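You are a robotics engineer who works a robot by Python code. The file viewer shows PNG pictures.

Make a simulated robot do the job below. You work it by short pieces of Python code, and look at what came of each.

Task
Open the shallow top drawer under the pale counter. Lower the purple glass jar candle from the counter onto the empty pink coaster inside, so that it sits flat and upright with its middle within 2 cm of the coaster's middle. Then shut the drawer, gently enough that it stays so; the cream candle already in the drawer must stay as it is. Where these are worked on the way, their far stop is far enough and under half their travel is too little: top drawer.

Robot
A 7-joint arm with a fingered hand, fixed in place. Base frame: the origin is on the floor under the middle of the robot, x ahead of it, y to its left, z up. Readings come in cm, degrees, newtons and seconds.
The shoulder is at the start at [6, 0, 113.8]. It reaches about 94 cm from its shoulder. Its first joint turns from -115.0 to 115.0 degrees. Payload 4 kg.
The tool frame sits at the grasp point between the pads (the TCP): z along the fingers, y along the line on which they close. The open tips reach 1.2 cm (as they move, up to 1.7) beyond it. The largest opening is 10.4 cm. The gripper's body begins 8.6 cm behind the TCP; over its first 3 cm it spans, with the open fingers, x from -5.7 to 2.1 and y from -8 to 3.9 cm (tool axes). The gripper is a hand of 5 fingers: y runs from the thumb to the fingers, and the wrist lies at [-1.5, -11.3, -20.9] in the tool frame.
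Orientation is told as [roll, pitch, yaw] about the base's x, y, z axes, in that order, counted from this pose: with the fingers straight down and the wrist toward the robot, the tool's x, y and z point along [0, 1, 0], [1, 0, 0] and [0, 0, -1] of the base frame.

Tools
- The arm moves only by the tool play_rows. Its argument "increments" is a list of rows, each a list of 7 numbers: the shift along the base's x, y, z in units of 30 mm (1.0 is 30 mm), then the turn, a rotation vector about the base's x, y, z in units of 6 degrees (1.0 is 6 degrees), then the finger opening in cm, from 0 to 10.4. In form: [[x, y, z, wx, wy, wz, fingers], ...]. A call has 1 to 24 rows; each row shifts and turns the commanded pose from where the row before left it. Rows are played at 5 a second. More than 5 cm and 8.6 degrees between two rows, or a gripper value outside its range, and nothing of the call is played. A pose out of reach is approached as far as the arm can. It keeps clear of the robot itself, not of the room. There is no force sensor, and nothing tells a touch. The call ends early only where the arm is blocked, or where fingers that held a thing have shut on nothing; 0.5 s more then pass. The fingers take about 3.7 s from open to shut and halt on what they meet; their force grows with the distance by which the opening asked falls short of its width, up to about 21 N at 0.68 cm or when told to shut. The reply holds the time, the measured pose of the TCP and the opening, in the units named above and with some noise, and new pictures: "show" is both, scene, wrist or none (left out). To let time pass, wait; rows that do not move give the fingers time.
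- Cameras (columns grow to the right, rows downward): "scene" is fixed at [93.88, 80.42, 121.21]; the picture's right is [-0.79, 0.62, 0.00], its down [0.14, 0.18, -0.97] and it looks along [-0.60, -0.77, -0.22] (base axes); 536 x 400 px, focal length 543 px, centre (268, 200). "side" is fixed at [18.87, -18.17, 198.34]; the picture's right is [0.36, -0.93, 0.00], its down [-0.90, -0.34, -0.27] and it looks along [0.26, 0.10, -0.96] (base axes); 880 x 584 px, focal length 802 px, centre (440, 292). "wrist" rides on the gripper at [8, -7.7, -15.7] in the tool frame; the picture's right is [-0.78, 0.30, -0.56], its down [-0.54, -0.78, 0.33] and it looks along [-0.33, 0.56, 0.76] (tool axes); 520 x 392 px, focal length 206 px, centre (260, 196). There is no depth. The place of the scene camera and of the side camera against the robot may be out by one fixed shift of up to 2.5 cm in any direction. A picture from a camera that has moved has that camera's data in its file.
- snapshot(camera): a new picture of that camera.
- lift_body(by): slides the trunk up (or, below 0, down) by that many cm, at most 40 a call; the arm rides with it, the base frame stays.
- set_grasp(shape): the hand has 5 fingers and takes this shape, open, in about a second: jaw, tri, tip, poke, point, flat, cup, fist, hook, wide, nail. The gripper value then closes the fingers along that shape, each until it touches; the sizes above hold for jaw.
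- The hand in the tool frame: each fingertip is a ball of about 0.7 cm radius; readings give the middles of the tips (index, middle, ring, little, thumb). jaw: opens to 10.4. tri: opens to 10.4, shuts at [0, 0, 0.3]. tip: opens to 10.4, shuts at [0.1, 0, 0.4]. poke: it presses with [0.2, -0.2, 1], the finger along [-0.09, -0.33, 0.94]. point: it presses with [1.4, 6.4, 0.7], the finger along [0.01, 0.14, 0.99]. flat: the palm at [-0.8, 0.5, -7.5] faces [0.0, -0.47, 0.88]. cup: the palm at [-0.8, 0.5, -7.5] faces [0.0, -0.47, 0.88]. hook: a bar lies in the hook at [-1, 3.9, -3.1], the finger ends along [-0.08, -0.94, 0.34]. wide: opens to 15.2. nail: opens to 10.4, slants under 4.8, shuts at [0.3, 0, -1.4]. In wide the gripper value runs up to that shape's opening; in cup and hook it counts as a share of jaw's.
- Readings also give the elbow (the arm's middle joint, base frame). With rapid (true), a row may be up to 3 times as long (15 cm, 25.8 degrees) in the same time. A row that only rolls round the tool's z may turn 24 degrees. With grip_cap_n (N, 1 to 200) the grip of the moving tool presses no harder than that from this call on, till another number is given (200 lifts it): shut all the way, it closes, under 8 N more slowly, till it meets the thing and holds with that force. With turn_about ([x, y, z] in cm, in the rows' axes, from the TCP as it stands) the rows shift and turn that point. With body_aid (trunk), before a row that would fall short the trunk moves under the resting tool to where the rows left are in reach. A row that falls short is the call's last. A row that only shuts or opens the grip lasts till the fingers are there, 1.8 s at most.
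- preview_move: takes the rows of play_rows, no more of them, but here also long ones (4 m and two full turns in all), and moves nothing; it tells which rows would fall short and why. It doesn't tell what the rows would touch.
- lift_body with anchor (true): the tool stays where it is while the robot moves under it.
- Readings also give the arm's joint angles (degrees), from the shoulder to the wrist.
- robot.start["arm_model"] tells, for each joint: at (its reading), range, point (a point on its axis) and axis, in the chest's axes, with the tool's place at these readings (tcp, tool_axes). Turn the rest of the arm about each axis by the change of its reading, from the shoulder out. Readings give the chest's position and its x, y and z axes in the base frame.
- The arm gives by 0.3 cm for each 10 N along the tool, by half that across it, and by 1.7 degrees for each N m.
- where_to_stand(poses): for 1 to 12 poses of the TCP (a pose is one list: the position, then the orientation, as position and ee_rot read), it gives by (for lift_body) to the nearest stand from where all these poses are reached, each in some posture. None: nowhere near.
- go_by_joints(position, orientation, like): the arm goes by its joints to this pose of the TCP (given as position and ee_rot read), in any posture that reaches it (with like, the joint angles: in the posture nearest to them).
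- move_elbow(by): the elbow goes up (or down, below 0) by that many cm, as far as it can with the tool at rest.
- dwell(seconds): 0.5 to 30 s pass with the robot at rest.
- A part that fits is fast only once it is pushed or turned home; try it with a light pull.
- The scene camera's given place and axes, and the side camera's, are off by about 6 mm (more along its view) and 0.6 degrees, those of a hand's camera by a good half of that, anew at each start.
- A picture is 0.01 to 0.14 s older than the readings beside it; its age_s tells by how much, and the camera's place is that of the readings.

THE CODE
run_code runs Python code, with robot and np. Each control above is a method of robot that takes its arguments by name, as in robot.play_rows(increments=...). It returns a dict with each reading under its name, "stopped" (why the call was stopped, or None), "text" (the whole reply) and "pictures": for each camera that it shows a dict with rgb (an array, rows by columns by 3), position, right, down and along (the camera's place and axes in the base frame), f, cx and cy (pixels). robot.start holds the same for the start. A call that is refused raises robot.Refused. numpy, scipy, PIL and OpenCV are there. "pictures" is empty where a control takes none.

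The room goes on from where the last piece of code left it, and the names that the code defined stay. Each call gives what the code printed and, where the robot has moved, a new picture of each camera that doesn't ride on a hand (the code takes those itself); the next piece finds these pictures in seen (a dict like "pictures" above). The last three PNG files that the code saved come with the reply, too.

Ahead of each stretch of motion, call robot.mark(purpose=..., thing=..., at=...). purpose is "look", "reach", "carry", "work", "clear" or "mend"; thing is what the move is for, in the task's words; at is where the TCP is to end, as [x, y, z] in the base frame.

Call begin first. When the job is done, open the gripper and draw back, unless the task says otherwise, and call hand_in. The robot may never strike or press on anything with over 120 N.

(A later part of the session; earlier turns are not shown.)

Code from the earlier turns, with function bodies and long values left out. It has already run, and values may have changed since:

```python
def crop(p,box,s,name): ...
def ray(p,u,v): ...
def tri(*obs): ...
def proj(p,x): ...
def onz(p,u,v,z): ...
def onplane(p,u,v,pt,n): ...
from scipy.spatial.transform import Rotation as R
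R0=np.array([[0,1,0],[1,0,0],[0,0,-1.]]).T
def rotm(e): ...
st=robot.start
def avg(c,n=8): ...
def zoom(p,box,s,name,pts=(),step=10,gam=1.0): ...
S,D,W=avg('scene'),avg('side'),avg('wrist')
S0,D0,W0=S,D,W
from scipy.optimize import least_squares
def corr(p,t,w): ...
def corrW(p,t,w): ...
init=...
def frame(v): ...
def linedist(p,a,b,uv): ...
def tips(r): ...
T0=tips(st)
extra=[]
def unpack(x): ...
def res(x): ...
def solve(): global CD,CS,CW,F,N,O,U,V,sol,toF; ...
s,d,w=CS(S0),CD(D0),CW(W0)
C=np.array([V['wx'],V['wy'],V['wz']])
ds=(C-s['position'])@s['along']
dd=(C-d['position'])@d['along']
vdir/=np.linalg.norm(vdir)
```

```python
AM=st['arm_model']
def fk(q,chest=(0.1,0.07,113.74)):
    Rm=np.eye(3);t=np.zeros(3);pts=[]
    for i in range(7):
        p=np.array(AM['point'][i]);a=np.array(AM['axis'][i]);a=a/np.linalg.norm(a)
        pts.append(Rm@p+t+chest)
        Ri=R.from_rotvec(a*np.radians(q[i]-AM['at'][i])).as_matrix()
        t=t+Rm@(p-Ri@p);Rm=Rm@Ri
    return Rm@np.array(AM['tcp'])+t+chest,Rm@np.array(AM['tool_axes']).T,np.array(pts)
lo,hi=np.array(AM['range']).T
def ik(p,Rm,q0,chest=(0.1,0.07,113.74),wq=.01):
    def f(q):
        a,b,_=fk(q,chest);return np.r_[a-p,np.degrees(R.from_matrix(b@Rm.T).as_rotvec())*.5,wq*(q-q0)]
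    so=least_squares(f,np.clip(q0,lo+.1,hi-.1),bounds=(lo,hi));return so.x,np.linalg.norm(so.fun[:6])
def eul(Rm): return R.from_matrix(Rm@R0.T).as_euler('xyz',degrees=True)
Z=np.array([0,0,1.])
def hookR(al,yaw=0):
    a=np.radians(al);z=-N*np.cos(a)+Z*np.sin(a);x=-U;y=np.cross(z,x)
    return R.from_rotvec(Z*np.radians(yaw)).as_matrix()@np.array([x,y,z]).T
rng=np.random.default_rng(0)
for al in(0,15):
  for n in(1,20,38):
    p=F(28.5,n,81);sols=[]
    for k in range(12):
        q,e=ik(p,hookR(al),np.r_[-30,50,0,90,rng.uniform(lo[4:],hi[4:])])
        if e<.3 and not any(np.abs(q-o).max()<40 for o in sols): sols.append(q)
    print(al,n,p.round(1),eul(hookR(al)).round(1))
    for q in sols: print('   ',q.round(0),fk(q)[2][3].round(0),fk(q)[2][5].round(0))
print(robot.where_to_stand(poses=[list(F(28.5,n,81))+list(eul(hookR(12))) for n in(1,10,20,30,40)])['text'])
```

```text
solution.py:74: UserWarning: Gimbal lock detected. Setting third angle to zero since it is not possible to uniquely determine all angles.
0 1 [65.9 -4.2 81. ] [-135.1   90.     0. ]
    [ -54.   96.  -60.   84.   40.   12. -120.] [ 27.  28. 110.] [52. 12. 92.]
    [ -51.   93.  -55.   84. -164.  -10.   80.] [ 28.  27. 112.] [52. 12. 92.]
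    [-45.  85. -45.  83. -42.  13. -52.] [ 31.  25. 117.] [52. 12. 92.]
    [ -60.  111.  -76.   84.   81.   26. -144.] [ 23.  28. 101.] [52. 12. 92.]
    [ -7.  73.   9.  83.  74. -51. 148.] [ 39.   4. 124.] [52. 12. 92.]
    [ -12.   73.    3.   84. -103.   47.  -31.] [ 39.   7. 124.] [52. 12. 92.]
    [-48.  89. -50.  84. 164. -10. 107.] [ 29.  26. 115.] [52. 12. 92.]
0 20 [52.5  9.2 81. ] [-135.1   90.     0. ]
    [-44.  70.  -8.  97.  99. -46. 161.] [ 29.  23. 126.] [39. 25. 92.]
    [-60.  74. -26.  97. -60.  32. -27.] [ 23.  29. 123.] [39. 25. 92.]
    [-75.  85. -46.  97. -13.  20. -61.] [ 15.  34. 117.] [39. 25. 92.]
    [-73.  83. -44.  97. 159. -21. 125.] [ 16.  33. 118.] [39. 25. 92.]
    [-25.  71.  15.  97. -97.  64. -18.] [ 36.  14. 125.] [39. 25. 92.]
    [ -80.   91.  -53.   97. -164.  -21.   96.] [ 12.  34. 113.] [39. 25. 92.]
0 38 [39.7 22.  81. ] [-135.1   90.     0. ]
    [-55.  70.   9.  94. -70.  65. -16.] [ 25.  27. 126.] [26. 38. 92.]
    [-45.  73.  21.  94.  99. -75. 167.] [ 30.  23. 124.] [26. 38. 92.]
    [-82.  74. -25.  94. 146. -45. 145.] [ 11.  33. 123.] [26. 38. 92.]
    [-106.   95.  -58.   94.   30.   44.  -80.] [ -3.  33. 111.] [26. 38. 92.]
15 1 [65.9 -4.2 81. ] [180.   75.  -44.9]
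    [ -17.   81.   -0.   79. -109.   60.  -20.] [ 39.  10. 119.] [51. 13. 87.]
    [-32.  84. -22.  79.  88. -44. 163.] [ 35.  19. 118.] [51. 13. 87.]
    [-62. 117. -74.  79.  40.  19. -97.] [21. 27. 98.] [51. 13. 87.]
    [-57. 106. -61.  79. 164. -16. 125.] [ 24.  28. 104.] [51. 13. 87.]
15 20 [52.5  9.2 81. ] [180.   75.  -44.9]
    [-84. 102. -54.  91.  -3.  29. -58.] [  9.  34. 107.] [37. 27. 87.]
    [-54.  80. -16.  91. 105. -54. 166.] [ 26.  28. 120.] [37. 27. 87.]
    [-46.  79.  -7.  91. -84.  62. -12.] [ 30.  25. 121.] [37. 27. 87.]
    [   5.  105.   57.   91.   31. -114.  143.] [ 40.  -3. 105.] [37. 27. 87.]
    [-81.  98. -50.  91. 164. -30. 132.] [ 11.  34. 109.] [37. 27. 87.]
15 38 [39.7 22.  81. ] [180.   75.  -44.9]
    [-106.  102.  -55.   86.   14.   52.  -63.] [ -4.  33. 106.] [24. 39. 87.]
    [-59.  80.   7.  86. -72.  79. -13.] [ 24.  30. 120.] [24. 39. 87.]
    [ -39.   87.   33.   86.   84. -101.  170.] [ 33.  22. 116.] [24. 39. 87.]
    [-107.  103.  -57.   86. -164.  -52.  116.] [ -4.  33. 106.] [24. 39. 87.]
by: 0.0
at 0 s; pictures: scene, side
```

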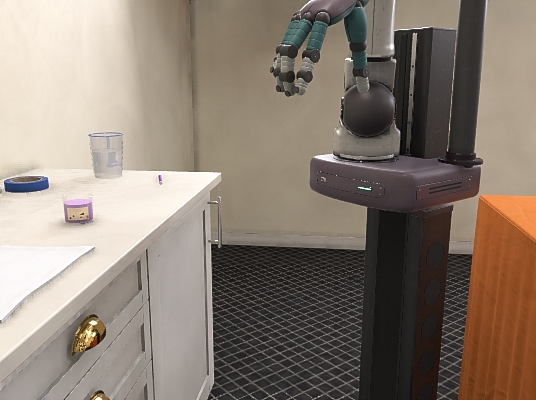

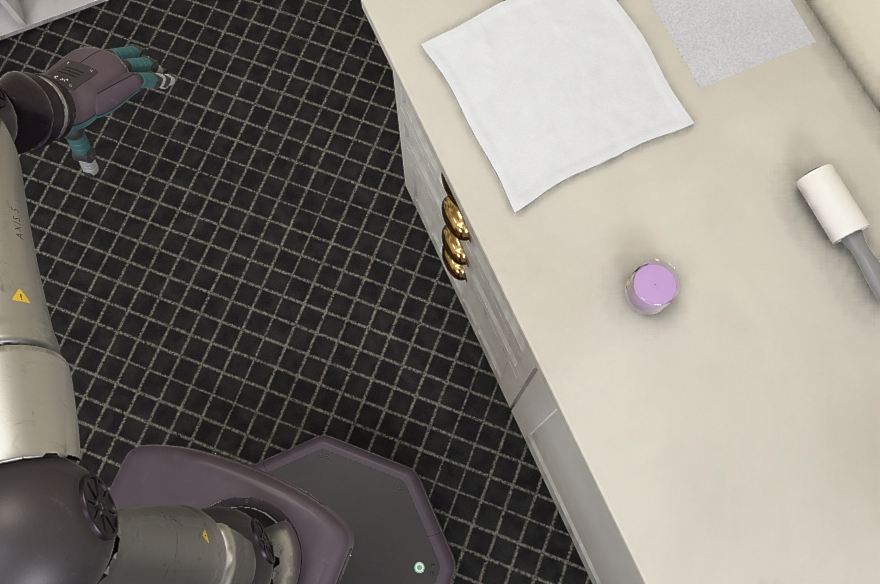

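```python
robot.mark(purpose='reach',thing='top drawer',at=F(28.5,1,81).round(1).tolist())
r=robot.set_grasp(shape='hook');print(r['text'])
rh=r
S,D,W=avg('scene',4),avg('side',4),avg('wrist',4)
zoom(S,(250,0,400,120),7,'a.png',[proj(CS(S),x) for x in tips(r)])
zoom(D,(20,0,200,160),6,'b.png',[proj(CD(D),x) for x in tips(r)],gam=.7)
zoom(W,(100,80,420,392),3,'c.png',[proj(CW(W),x) for x in tips(r)],step=20)
Sh,Dh,Wh=S,D,W
```

```text
t: 1.6
position: [44.5, 28.24, 119.35]
ee_rot: [-0.1, 0.1, 0.1]
opening: 4.0
shape: hook
fingertips: [[0.88, 3.42, -1.63], [-0.92, 3.77, -0.97], [-2.92, 3.46, -1.31], [-4.76, 2.53, -2.83], [4.86, 4.93, -4.31]]
joint angles: [-48.2, 6.5, -4.0, 97.0, -31.2, 52.8, 58.2]
elbow: [8.59, 2.73, 148.56]
trunk travel left (down, up): [-71.8, 27.2]
chest position: [0.09, 0.07, 113.74]
chest axes: [[1.0, 0.0, -0.0007], [0.0, 1.0, -0.0013], [0.0007, 0.0013, 1.0]]
at 2 s; pictures: scene, side, a.png, b.png, c.png
```

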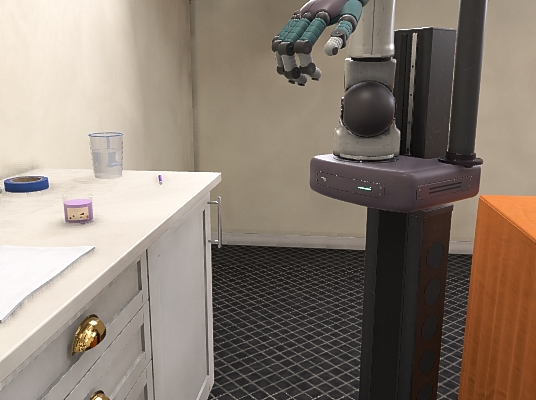

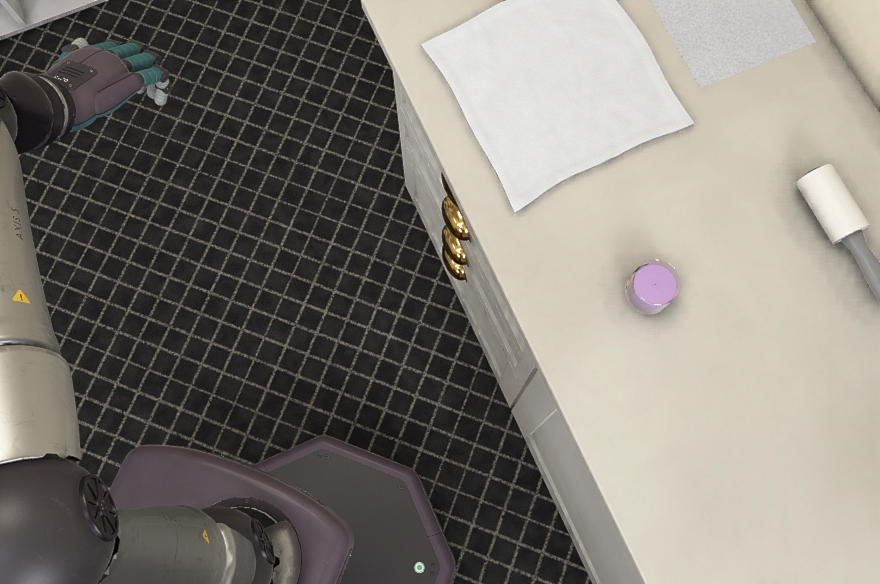

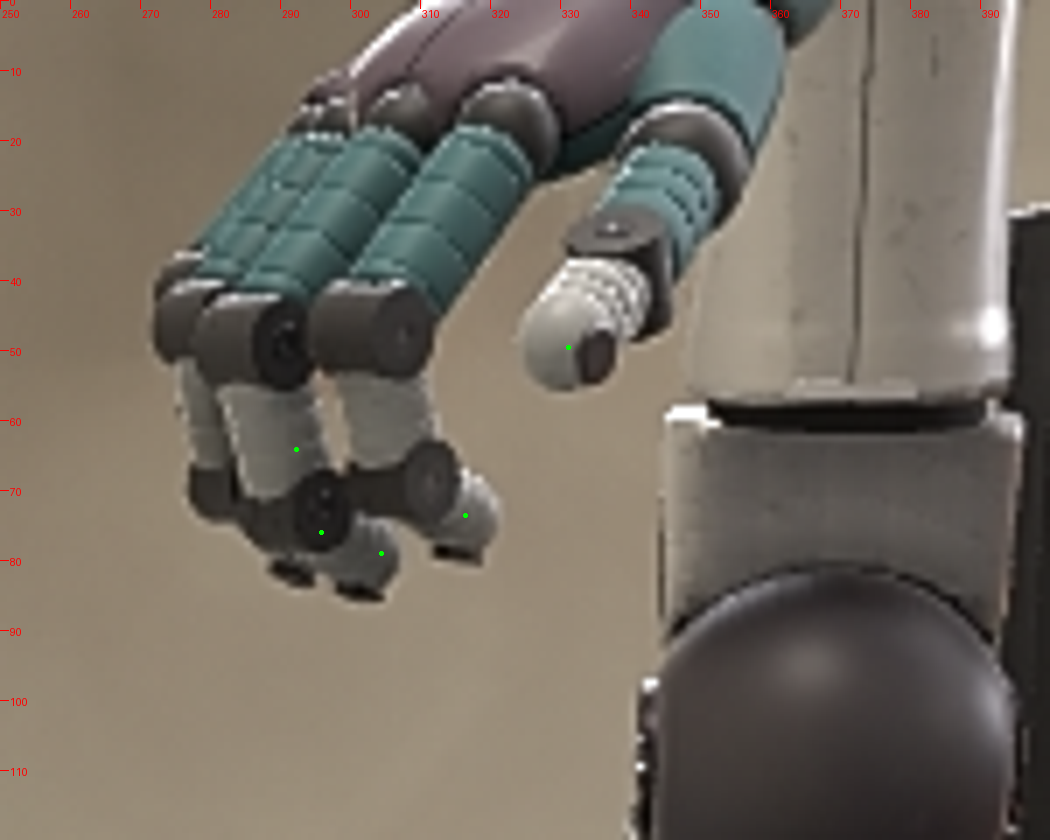

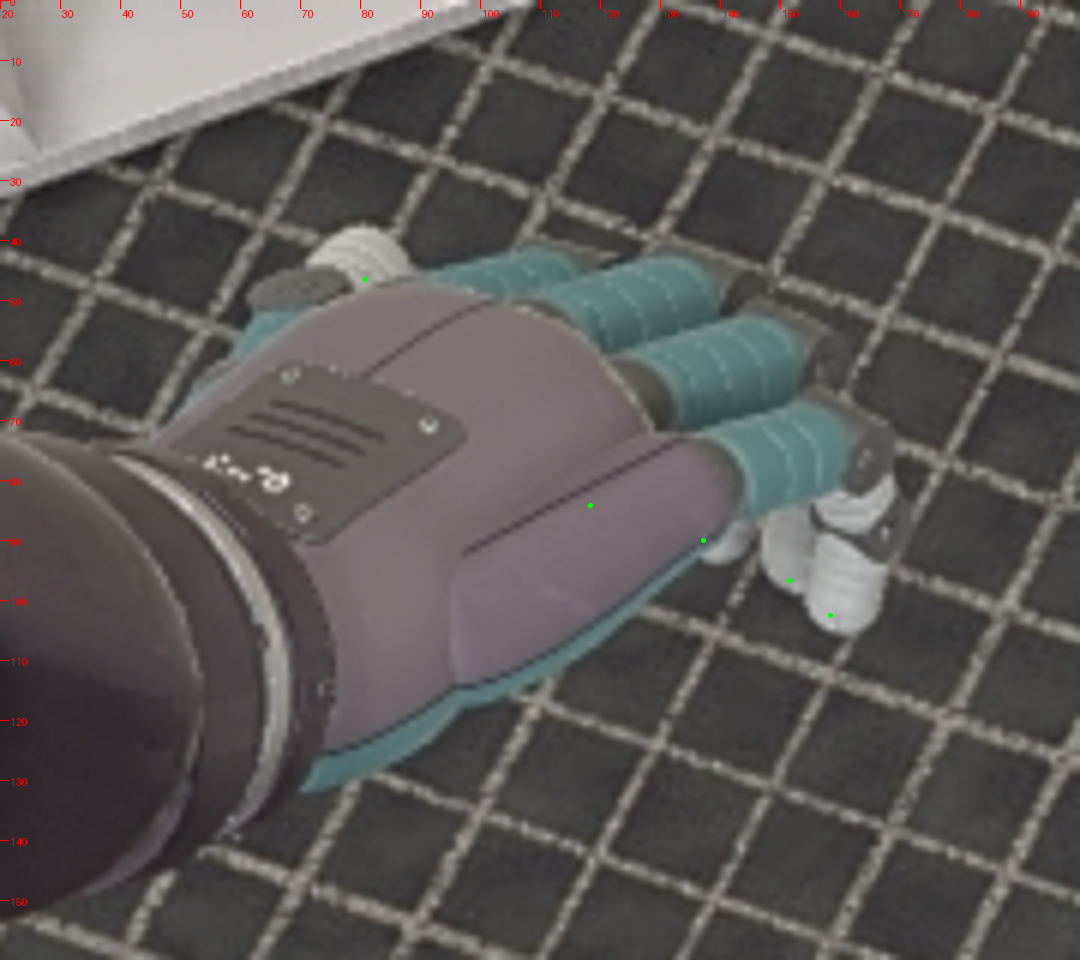

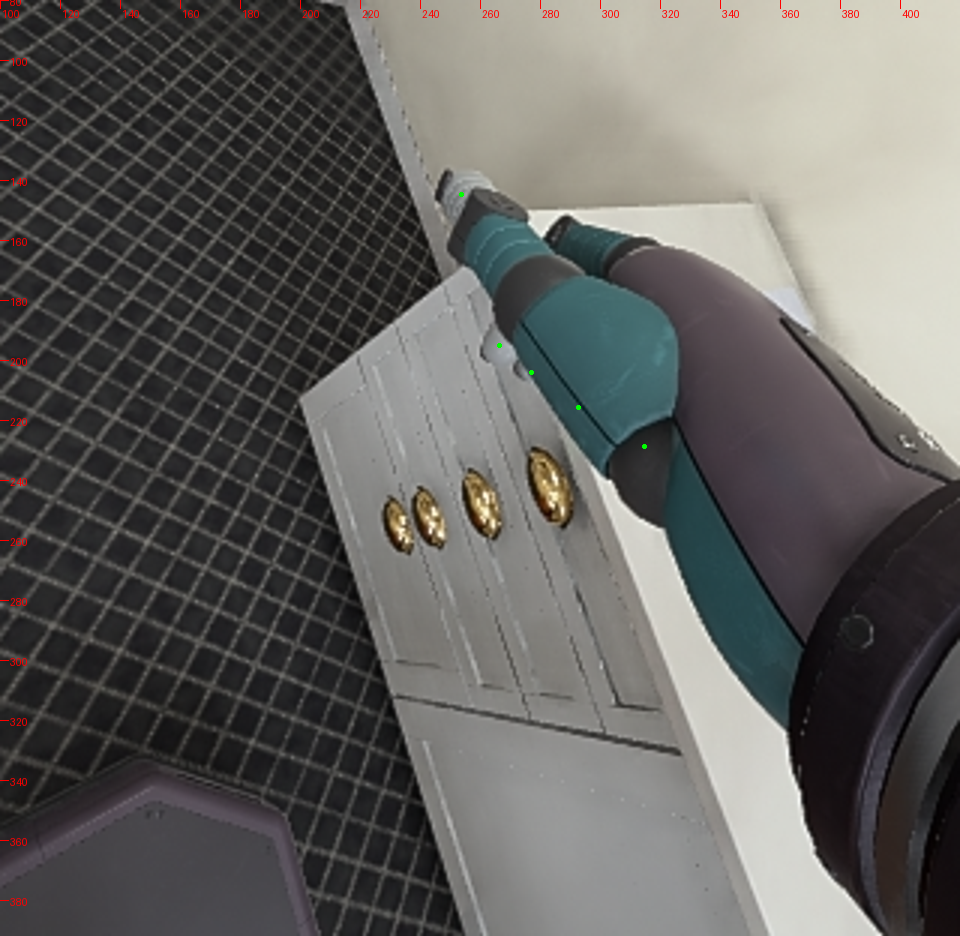

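```python
from scipy.interpolate import CubicSpline
def state(n=4):
    rs=[robot.snapshot(camera='wrist') for _ in range(n)]
    return rs
print({k:v for k,v in robot.snapshot(camera='wrist').items() if k!='pictures'})
cur=dict(p=np.array([44.52,28.3,119.38]),R=rotm([-.1,.1,.1]))
def ease(n,a=.25):
    t=(np.arange(n)+.5)/n;v=np.minimum(1,np.minimum(t,1-t)/a+.08);s=np.cumsum(v);return s/s[-1]
def bez(Ps,s):
    Ps=[np.array(p,float) for p in Ps]
    ts=np.linspace(0,1,400);Q=np.array(Ps)[None].repeat(400,0)
    while Q.shape[1]>1: Q=Q[:,:-1]*(1-ts)[:,None,None]+Q[:,1:]*ts[:,None,None]
    Q=Q[:,0];L=np.r_[0,np.cumsum(np.linalg.norm(np.diff(Q,axis=0),axis=1))]
    if L[-1]<1e-9: return np.array([Q[0]]*len(s))
    return np.array([np.interp(s*L[-1],L,Q[:,k]) for k in range(3)]).T
def slerp(Ra,Rb,s):
    w=R.from_matrix(Rb@Ra.T).as_rotvec();return [R.from_rotvec(w*k).as_matrix()@Ra for k in s]
def torows(ps,Rs,g):
    rows=[];p,Rm=cur['p'],cur['R'];g=np.broadcast_to(g,len(ps))
    for a,b,c in zip(ps,Rs,g):
        rows.append([float(k) for k in np.r_[(a-p)/3,np.degrees(R.from_matrix(b@Rm.T).as_rotvec())/6,c]]);p,Rm=a,b
    return rows
def play(ps,Rs,g,**k):
    rows=torows(ps,Rs,g);r=robot.play_rows(increments=rows,**k)
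    cur['p'],cur['R']=np.array(ps[-1]),Rs[-1]
    print('t',r['t'],'stopped',r['stopped'],'pos',r['position'],'err',(np.array(r['position'])-cur['p']).round(2),'roterr',np.degrees(R.from_matrix(rotm(r['ee_rot'])@cur['R'].T).as_rotvec()).round(1),'open',r['opening'],'q',r['joint angles'],'chest',r['chest position'])
    if r['stopped']: print(r['text'])
    return r
def simq(ps,Rs,q):
    q=np.array(q,float)
    for i,(a,b) in enumerate(zip(ps,Rs)):
        q,e=ik(a,b,q);pts=fk(q)[2]
        if i%3==2 or i==len(ps)-1: print(i,toF(a),q.round(0),round(e,2),'elb',toF(pts[3]).round(0),'wr',toF(pts[5]).round(0))
MID=np.array([-0.92,3.77,-0.97])
RH=hookR(12,3)
for ft in rh['fingertips']: 
    v=RH@(np.array(ft)-MID);print(round(v@U,2),round(v@N,2),round(v[2],2))
pre=F(29.7,6.5,75.5)-RH@MID
s_=ease(24,.2)
ps=bez([cur['p'],F(31,22,84),pre],s_);Rs=slerp(cur['R'],RH,s_)
rows=torows(ps,Rs,10.4);print(np.linalg.norm(np.array(rows)[:,:3],axis=1).max()*3,np.linalg.norm(np.array(rows)[:,3:6],axis=1).max()*6)
simq(ps,Rs,rh['joint angles'])
print(robot.preview_move(increments=rows)['text'])
```

```text
{'stopped': None, 'text': 'taken', 'taken': ''}
-1.84 0.62 0.21
0.0 0.0 0.0
1.98 0.5 0.23
3.73 2.28 0.83
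-5.93 2.72 -1.83
2.678040097294369 7.700447616839275
2 [ 35.94  37.71 116.58] [-47.  10.  -4.  97. -31.  52.  50.] 0.0 elb [ -5.  46. 148.] wr [ 29.  45. 138.]
5 [ 34.91  34.27 109.97] [-43.  19.  -3.  97. -33.  52.  32.] 0.0 elb [  0.  46. 147.] wr [ 32.  43. 132.]
8 [ 33.79  30.3  103.07] [-41.  30.  -3.  96. -40.  51.  19.] 0.0 elb [  6.  45. 144.] wr [ 35.  42. 124.]
11 [32.65 25.94 96.42] [-41.  41.  -4.  95. -49.  50.   8.] 0.0 elb [ 12.  45. 140.] wr [ 36.  40. 115.]
14 [31.49 21.05 90.16] [-42.  54.  -8.  93. -60.  48.  -0.] 0.0 elb [ 17.  45. 134.] wr [ 36.  39. 105.]
17 [30.32 15.41 84.57] [-42.  67. -13.  90. -72.  45.  -6.] 0.0 elb [ 21.  45. 127.] wr [34. 36. 96.]
20 [29.23  9.2  80.5 ] [-41.  79. -20.  87. -85.  42. -11.] 0.0 elb [ 23.  44. 120.] wr [31. 32. 89.]
23 [28.79  6.29 79.39] [-40.  84. -23.  85. -91.  41. -12.] 0.0 elb [ 24.  43. 118.] wr [29. 29. 86.]
every row is in reach
fingertips at the last pose, as now bent (base frame): [[61.2, -0.4, 75.8], [62.9, 0.5, 75.6], [63.9, 2.1, 75.8], [63.8, 4.6, 76.5], [56.7, -1.9, 73.8]]
at 2 s; pictures: scene, side
```

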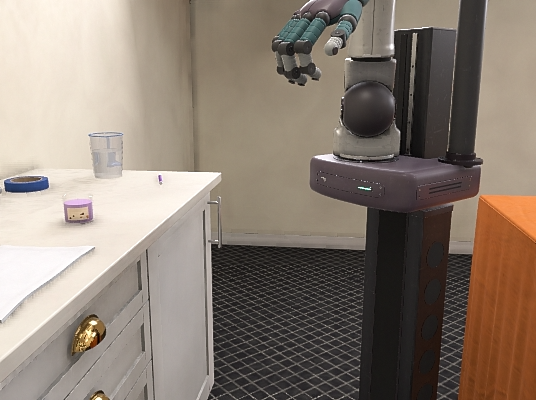

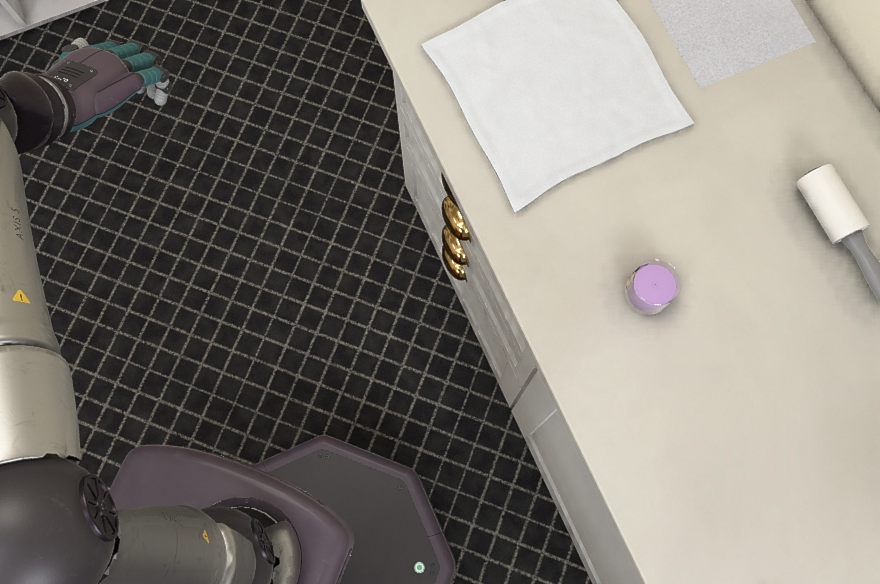

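```python
robot.mark(purpose='reach',thing='top drawer',at=pre.round(1).tolist())
r=play(ps,Rs,10.4);print(r['fingertips'],r['elbow'])
r1=r
S1,D1,W1=avg('scene',6),avg('side',6),avg('wrist',6)
print([toF(x) for x in tips(r)])
def cup(u0=29.5,n0=0,z0=77.8,a=4.6,b=2.6,c=3.4):
    t=np.linspace(0,np.pi,13)
    return [F(u0+a*np.cos(k),n0+b*np.sin(k),z0) for k in t]+[F(u0+a*np.cos(k),n0,z0+c*np.sin(k)) for k in t]
X=tips(r)+cup()
zoom(S1,(50,280,230,400),6,'a.png',[proj(CS(S1),x) for x in X])
zoom(D1,(360,130,500,270),7,'b.png',[proj(CD(D1),x) for x in X],gam=.8)
zoom(W1,(0,0,520,392),2.3,'c.png',[proj(CW(W1),x) for x in X],step=20)
```

```text
t 7.5 stopped None pos [62.34, -0.38, 79.47] err [-0.05 -0.15  0.08] roterr [ 0.3  0.3 -0.4] open 4.0 q [-41.0, 83.4, -24.4, 85.9, -90.2, 39.5, -11.1] chest [0.15, 0.22, 113.66]
[[0.83, 3.28, -1.55], [-0.97, 3.64, -0.99], [-2.79, 3.05, -1.57], [-4.67, 2.12, -3.02], [4.91, 4.77, -4.21]] [32.25, 22.63, 117.57]
[array([27.79,  7.04, 75.94]), array([29.61,  6.5 , 75.71]), array([31.4 ,  7.27, 76.17]), array([33.2 ,  8.96, 76.79]), array([23.61,  9.15, 73.95])]
at 8 s; pictures: scene, side, a.png, b.png, c.png
```

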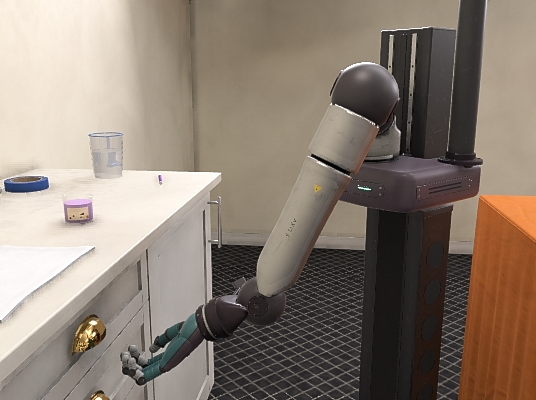

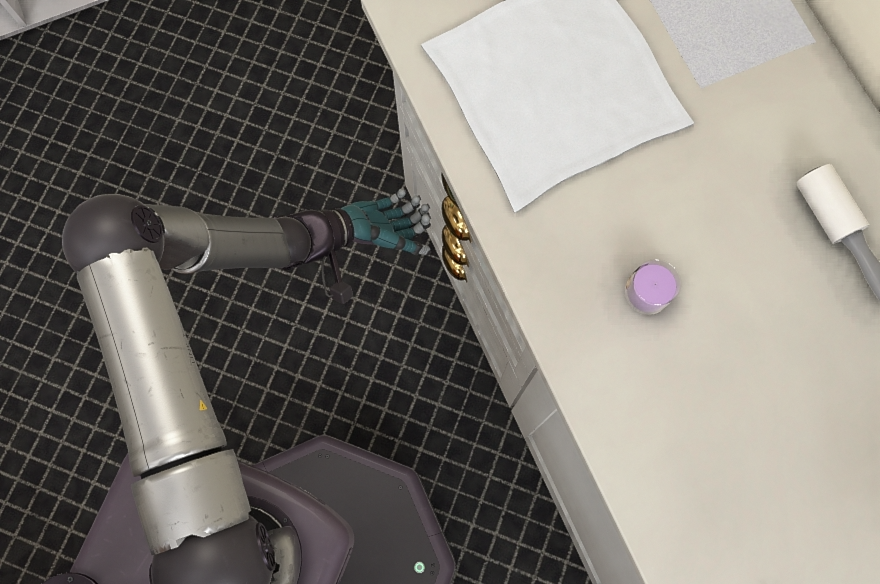

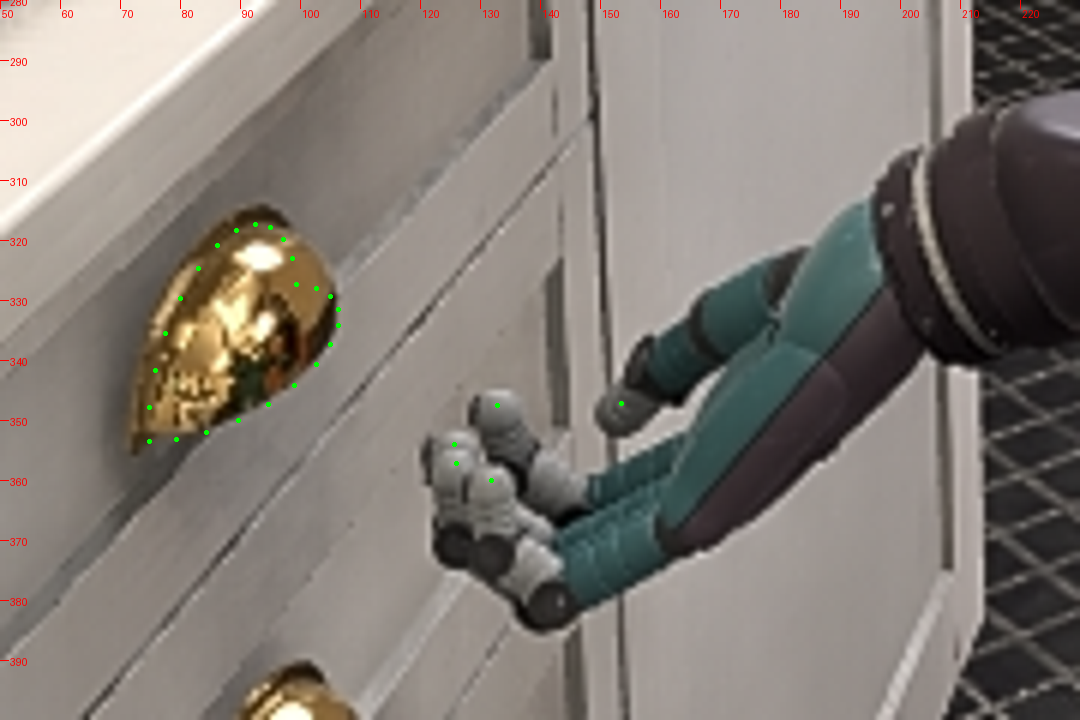

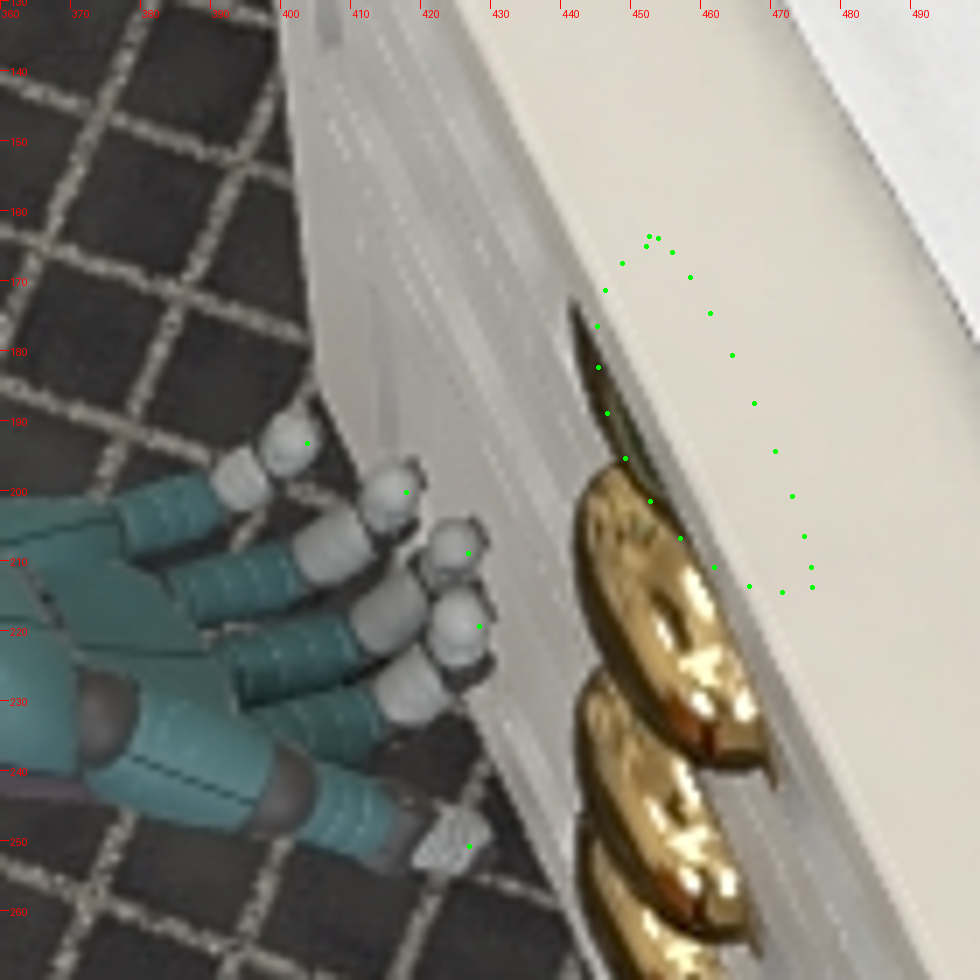

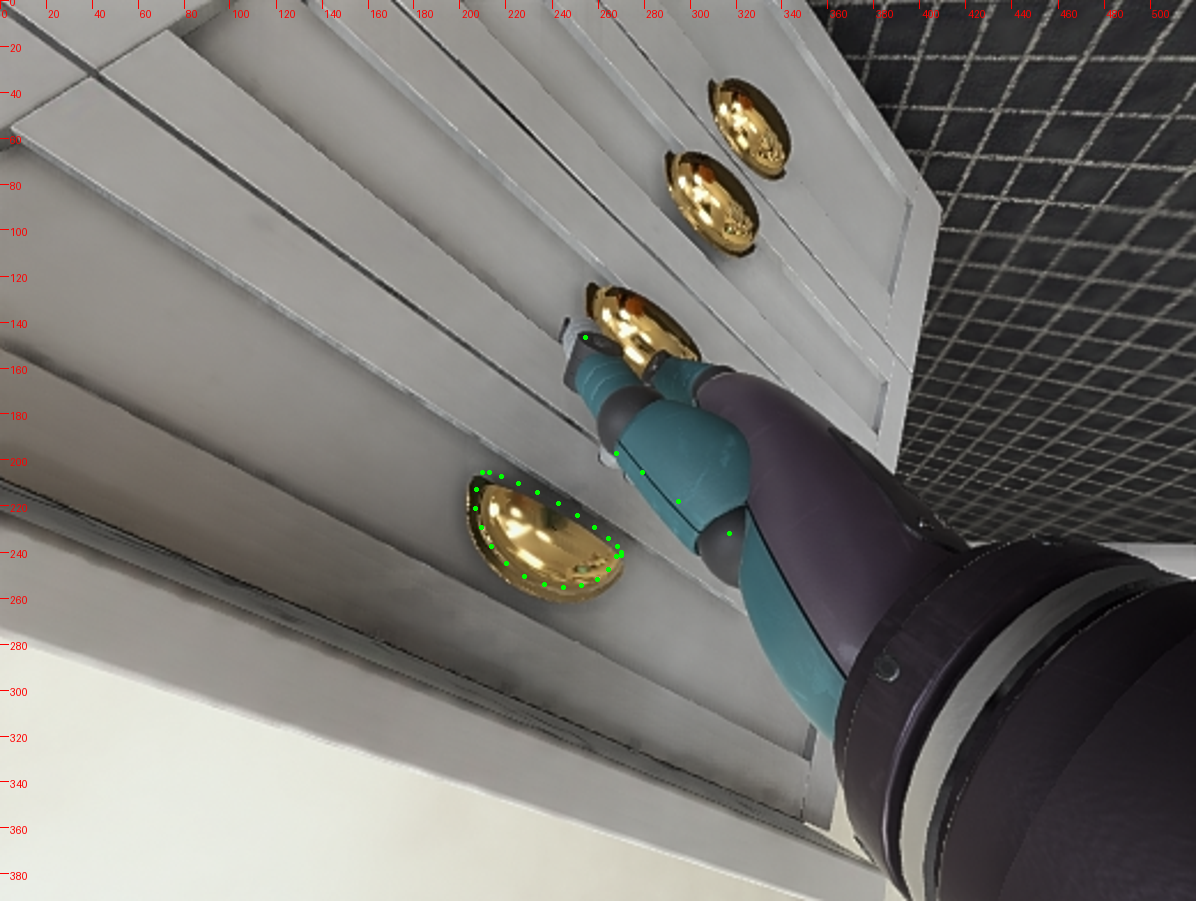

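```python
zoom(W1,(190,110,320,280),7,'a.png',gam=.8)
zoom(W1,(0,0,110,90),8,'b.png')
zoom(S1,(110,330,170,390),14,'c.png',gam=.8)
```

```text
at 8 s; pictures: a.png, b.png, c.png
```

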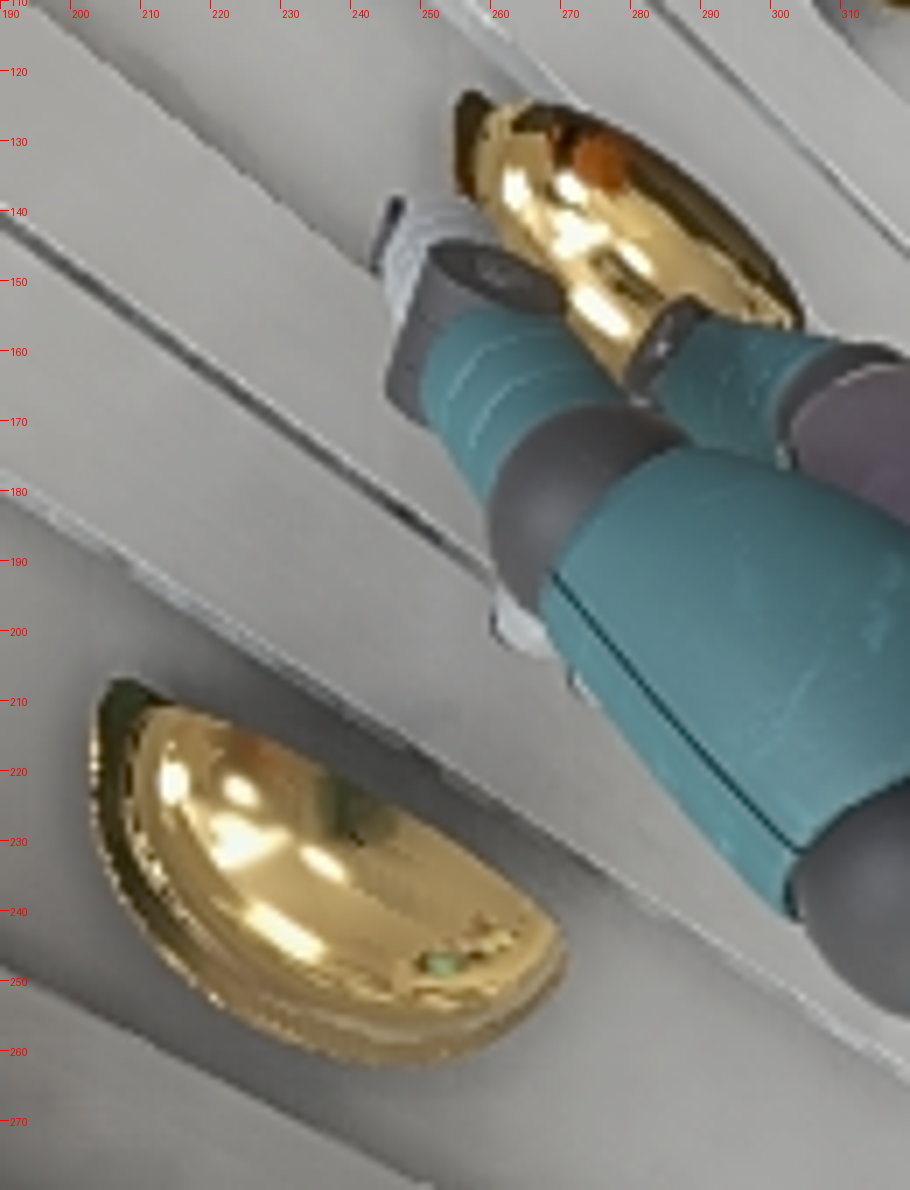

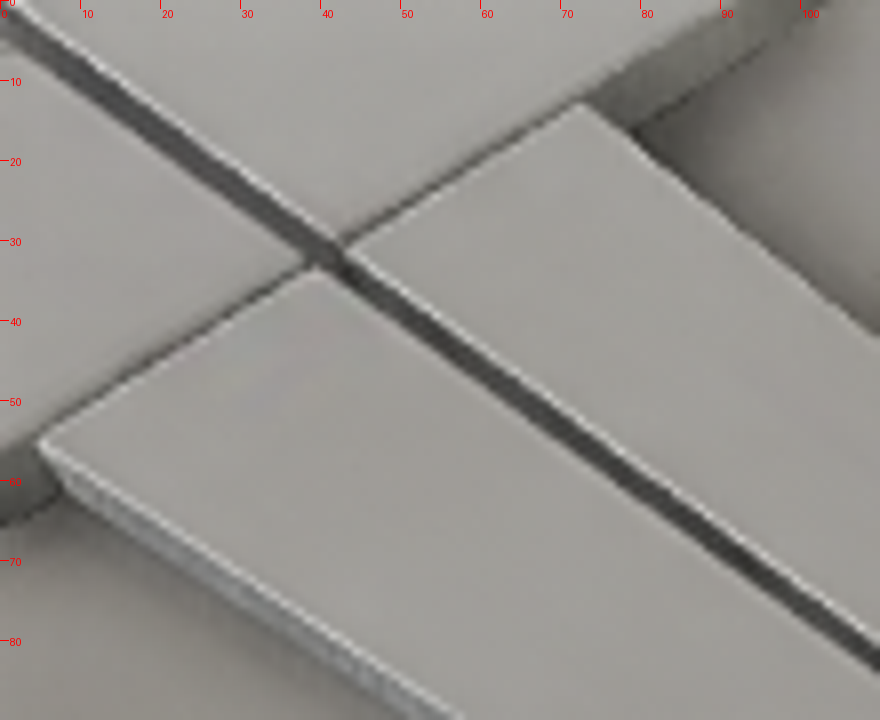

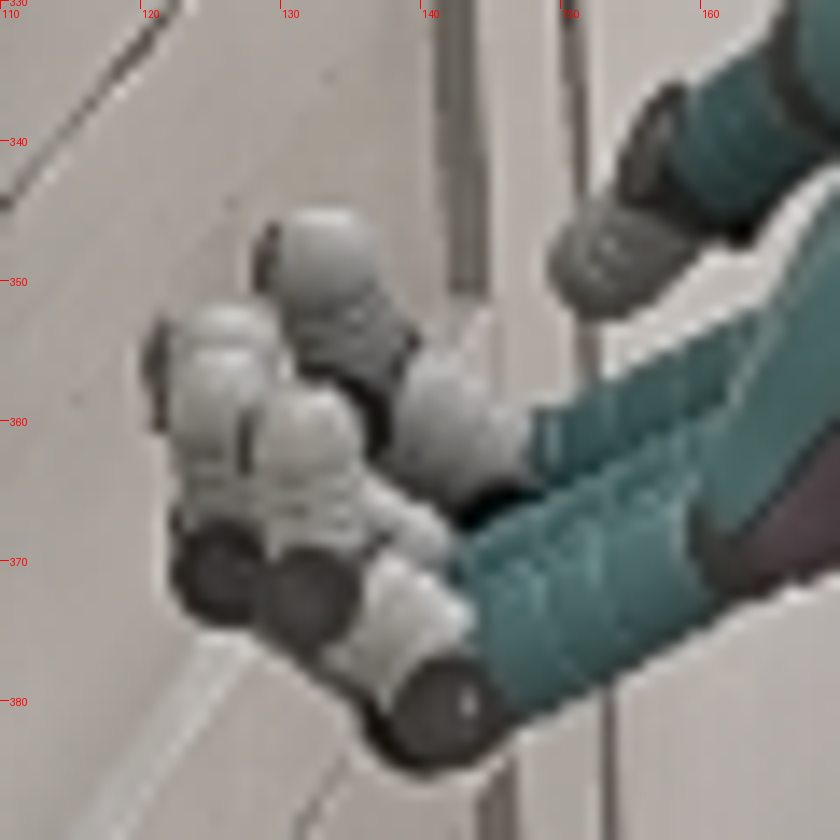

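```python
T1=tips(r1)
init.update(hu=29.5,hn=0,hz=77.9,ha=5.1,hb=2.7,hc=4,fr=3.85,pz=76.2,rec=.7,ztop=87)
def curved(c,Xs,uv):
    Q=np.array([proj(c,x) for x in Xs]);A,B=Q[:-1],Q[1:];e=np.array(uv)-A;dd=B-A
    t=np.clip((e*dd).sum(1)/(dd*dd).sum(1),0,1);ds=np.linalg.norm(e-dd*t[:,None],axis=1);i=ds.argmin()
    return [ds[i]*np.sign(dd[i,0]*e[i,1]-dd[i,1]*e[i,0])/.7]
def ex1(r,ob,s,d,cw,F,v):
    w=cw(W1)
    for X,a,b in zip(T1,[(133,348.7),(125.7,355.3),(125.7,358.5),(131.7,361.4),(153,349)],[(425.3,219),(424.7,208.5),(415.5,200.3),(401.3,193),(425.5,250)]):
        ob(s,X,a,1.2);ob(d,X,b,1.2)
    ob(w,T1[0],(267,197.3),1.5);ob(w,T1[4],(253.5,146.5),2)
    ob(w,F(v['fr'],0,v['pz']),(4.5,55.3),1.5);ob(s,F(v['fr'],0,v['pz']),(141.8,290));ob(w,F(v['fr'],-v['rec'],v['pz']),(8,61.5),1.5)
    ob(w,F(v['fr'],0,v['z1']),(40.7,31.5),1.5)
    r.append(linedist(w,F(0,0,v['z1']),F(30,0,v['z1']),(250,185)))
    ob(w,F(v['Wd'],0,v['zb']),(409.5,91),1.5);ob(w,F(v['Wd'],0,v['ztop']),(361,361.5),1.5)
    r.append(linedist(w,F(0,0,v['ztop']),F(30,0,v['ztop']),(0,208)))
    ob(w,F(v['hu']-v['ha'],v['hn'],v['hz']),(206,206.3),1);ob(s,F(v['hu']+v['ha'],v['hn'],v['hz']),(71.7,355.8))
    dz=v['z1']-v['z2']
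    ob(d,F(v['hu']-v['ha'],v['hn'],v['hz']-dz),(470.8,243));ob(w,F(v['hu']-v['ha'],v['hn'],v['hz']-dz),(256.3,122.5),1.5)
    t=np.linspace(0,np.pi,25)
    rim=lambda dz:[F(v['hu']+(v['ha']-.55)*np.cos(k),v['hn']+v['hb']*np.sin(k),v['hz']-dz) for k in t]
    fl=[F(v['hu']+v['ha']*np.cos(k),v['hn'],v['hz']+v['hc']*np.sin(k)) for k in t]
    r0,r2=rim(0),rim(dz)
    for uv in[(83,351.7),(91,348.7),(98,344.3),(104,338)]: r.append(curved(s,r0,uv))
    for uv in[(442.5,183),(445,190)]: r.append(curved(d,r0,uv))
    for uv in[(461,239.7),(448,228),(441.8,208)]: r.append(curved(d,r2,uv))
    for uv in[(230,216.5),(250,227.5),(265,238)]: r.append(curved(w,r0,uv))
    for uv in[(203,222),(212,244),(230,257.5),(247,262),(262,258)]: r.append(curved(w,fl,uv))
    for uv in[(93,314),(82,321.5),(75,333)]: r.append(curved(s,fl,uv))
extra[:]=[ex1]
solve()
print([toF(x) for x in T1])
```

```text
[ 0.21 -0.98 -0.54  0.43 -0.13  0.15  0.12  0.07  0.26 -0.4   0.03 -0.21 -0.06  0.33  0.11  0.29 -0.09 -0.76  0.15  0.19 -0.07]
{'x0': (46.41, 0.14), 'y0': (-25.37, 0.18), 'th': (45.11, 0.2), 'z1': (72.44, 0.14), 'z2': (58.01, 0.2), 'zb': (16.33, 0.7), 'Wd': (59.37, 0.32), 'ov': (3.75, 0.17), 'zt': (90.04, 0.1), 'uc1': (60.59, 0.31), 'uc0': (-61.57, 1.59), 'c1x': (61.53, 0.12), 'c1y': (-14.11, 0.14), 'c2x': (82.03, 0.12), 'c2y': (8.14, 0.17), 'wx': (56.95, 0.17), 'wy': (-35.3, 0.18), 'wz': (94.18, 0.2), 'hu': (30.13, 0.17), 'hn': (0.08, 0.14), 'hz': (78.21, 0.08), 'ha': (5.19, 0.07), 'hb': (2.71, 0.1), 'hc': (3.73, 0.08), 'fr': (4.11, 0.23), 'pz': (76.25, 0.13), 'rec': (0.75, 0.18), 'ztop': (86.6, 0.12)}
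[ 0.1 -0.7 -0.4  0.9 -0.3  0.3  0.3  0.2  0.6 -0.8  0.1 -0.4 -0.2  0.8  0.3  1.  -0.3 -2.5  0.6  0.8 -0.3  0.1 -0.2  0.2  0.2 -0.6 -0.3 -0.5 -0.3 -0.4 -0.5
 -0.2  0.1 -0.3 -0.3 -0.1 -0.3  0.9  0.9  0.  -0.6 -0.3  0.3 -1.  -0.6 -0.2 -1.3  0.3  0.  -0.2 -0.3 -0.2 -0.5 -0.3 -0.  -0.1 -0.1  0.   0.2  0.2  1.5 -1.
  2.2 -0.9 -1.3 -1.6 -0.3  0.1 -0.3  0.5 -0.1  0.3 -0.2  0.4 -0.1  0.7  0.4  0.1  0.2 -0.2 -0.  -0.   0.9 -0.3  0.2 -0.1  0.2 -0.2  0.4 -0.1  0.5 -0.6  0.2
 -0.1  0.5 -0.3  0.6 -0.7 -0.3  0.1  0.2 -0.2  0.2  0.5 -0.6 -0.2 -0.7  0.4  0.1 -0.1  0.5 -0.1  0.5  0.1  0.1 -1.2 -0.2  0.   0.1  0.9 -0.3 -0.9  1.2  0.1
  0.3 -0.3 -0.5 -0.1  0.   0.1  0.4  0.1 -0.3 -0.2  0.1 -0.2 -0.1 -0.2  0.2 -0.1  0.6  0.   0.3 -1.  -0.1 -0.8]
[array([28.08,  7.17, 75.94]), array([29.9 ,  6.63, 75.71]), array([31.69,  7.4 , 76.17]), array([33.5 ,  9.09, 76.79]), array([23.9 ,  9.29, 73.95])]
at 8 s; pictures: none, as the robot has not moved
```

```python
mid_now=toF(T1[1]);off=cur['p']-T1[1]
G=lambda u,n,z:F(u,n,z)+off
robot.mark(purpose='reach',thing='top drawer',at=G(29.95,.85,79).round(1).tolist())
s_=ease(8,.3)
ps=bez([cur['p'],G(29.95,2,75.7),G(29.95,.85,75.7),G(29.95,.85,76.9)],s_)
r=play(ps,[RH]*len(ps),10.4)
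def look(r,n=4):
    global S,D,W
    S,D,W=avg('scene',n),avg('side',n),avg('wrist',n)
    print(r['fingertips']);print([toF(x).tolist() for x in tips(r)])
look(r)
X=tips(r)
zoom(S,(50,290,170,390),8,'a.png',[proj(CS(S),x) for x in X])
zoom(W,(180,100,360,280),5,'c.png',[proj(CW(W),x) for x in X+cup(V['hu'],V['hn'],V['hz'],4.65,2.7,3.2)],step=20)
```

```text
t 9.5 stopped None pos [66.55, -4.4, 80.67] err [ 0.04 -0.12  0.09] roterr [ 0.3  0.4 -0.3] open 3.99 q [-35.1, 83.3, -27.1, 82.0, -93.5, 35.5, -13.3] chest [0.27, 0.12, 113.66]
[[0.83, 3.28, -1.55], [-0.97, 3.64, -0.99], [-2.79, 3.05, -1.57], [-4.64, 2.1, -3.12], [4.91, 4.77, -4.21]]
[[28.2, 1.35, 77.15], [30.02, 0.82, 76.91], [31.81, 1.59, 77.37], [33.58, 3.38, 77.99], [24.01, 3.47, 75.16]]
at 10 s; pictures: scene, side, a.png, c.png
```

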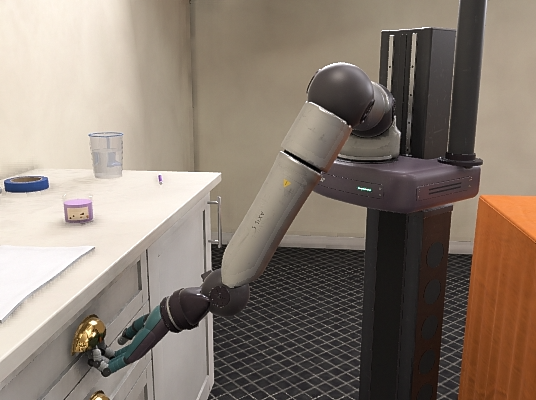

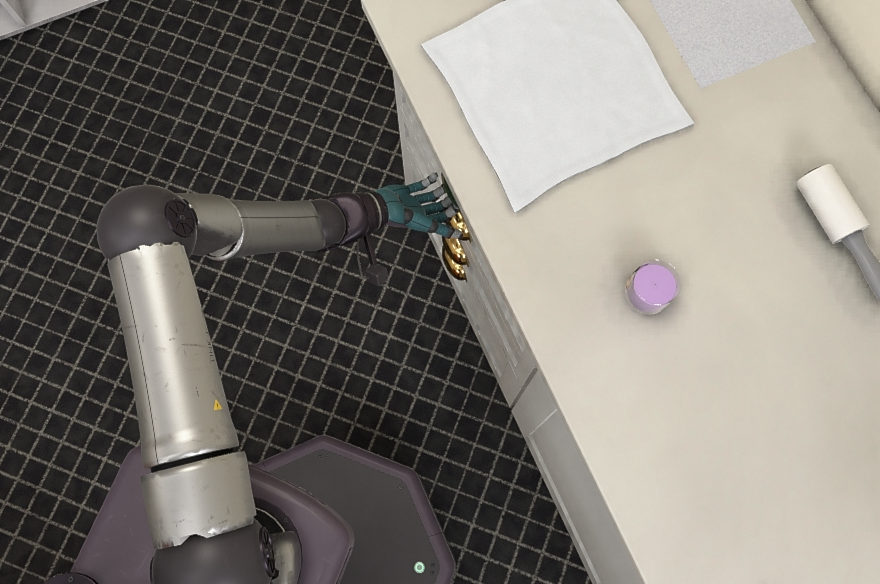

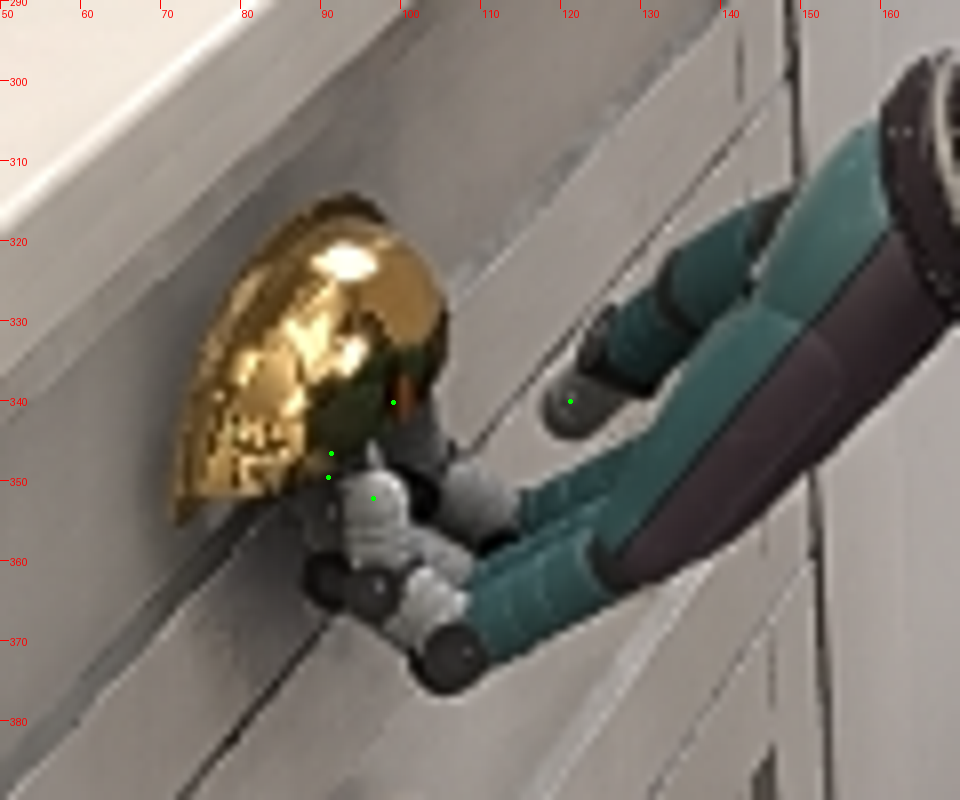

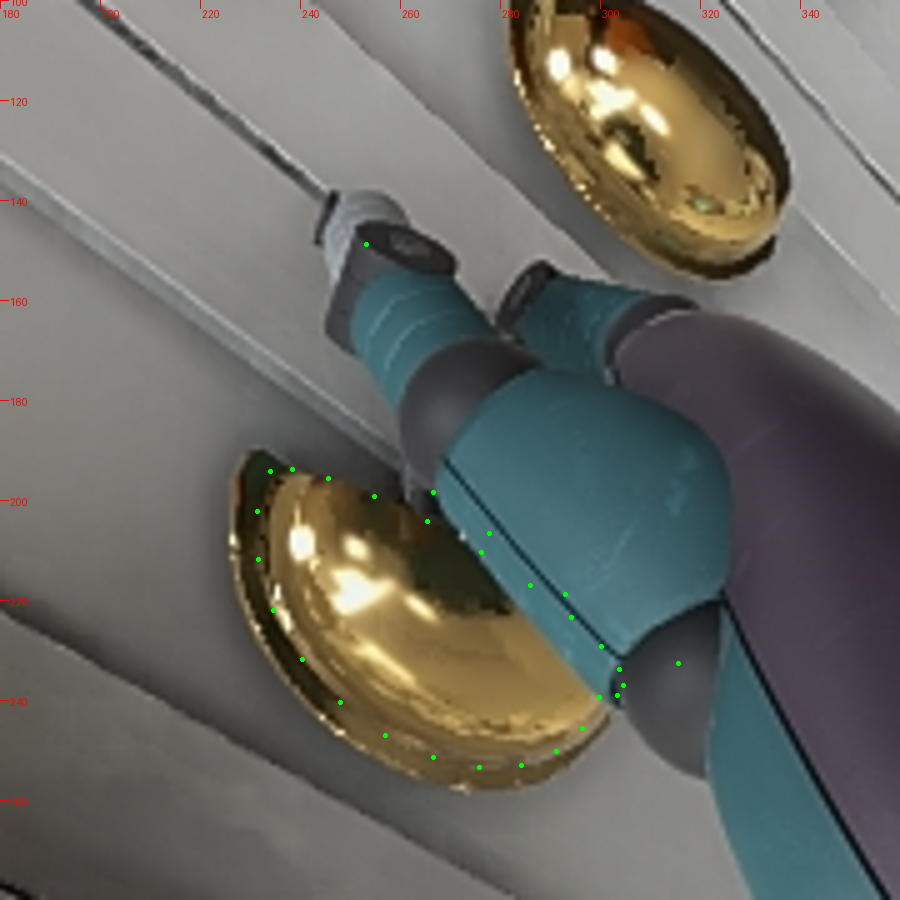

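```python
ps=bez([cur['p'],G(29.95,.9,79.1)],ease(4,.3))
r=play(ps,[RH]*len(ps),10.4)
look(r)
X=tips(r)
zoom(S,(50,290,170,390),8,'a.png',[proj(CS(S),x) for x in X])
```

```text
t 10.7 stopped None pos [66.41, -4.31, 82.95] err [-0.07 -0.06  0.17] roterr [-0.   0.2  0. ] open 3.98 q [-36.0, 80.3, -27.9, 84.8, -94.1, 35.0, -13.7] chest [0.27, 0.12, 113.66]
[[0.83, 3.28, -1.55], [-0.97, 3.64, -0.99], [-2.82, 3.18, -1.44], [-4.68, 2.21, -2.96], [4.91, 4.77, -4.21]]
[[28.15, 1.49, 79.42], [29.98, 0.96, 79.18], [31.8, 1.59, 79.53], [33.57, 3.37, 80.17], [23.95, 3.57, 77.43]]
at 11 s; pictures: scene, side, a.png
```

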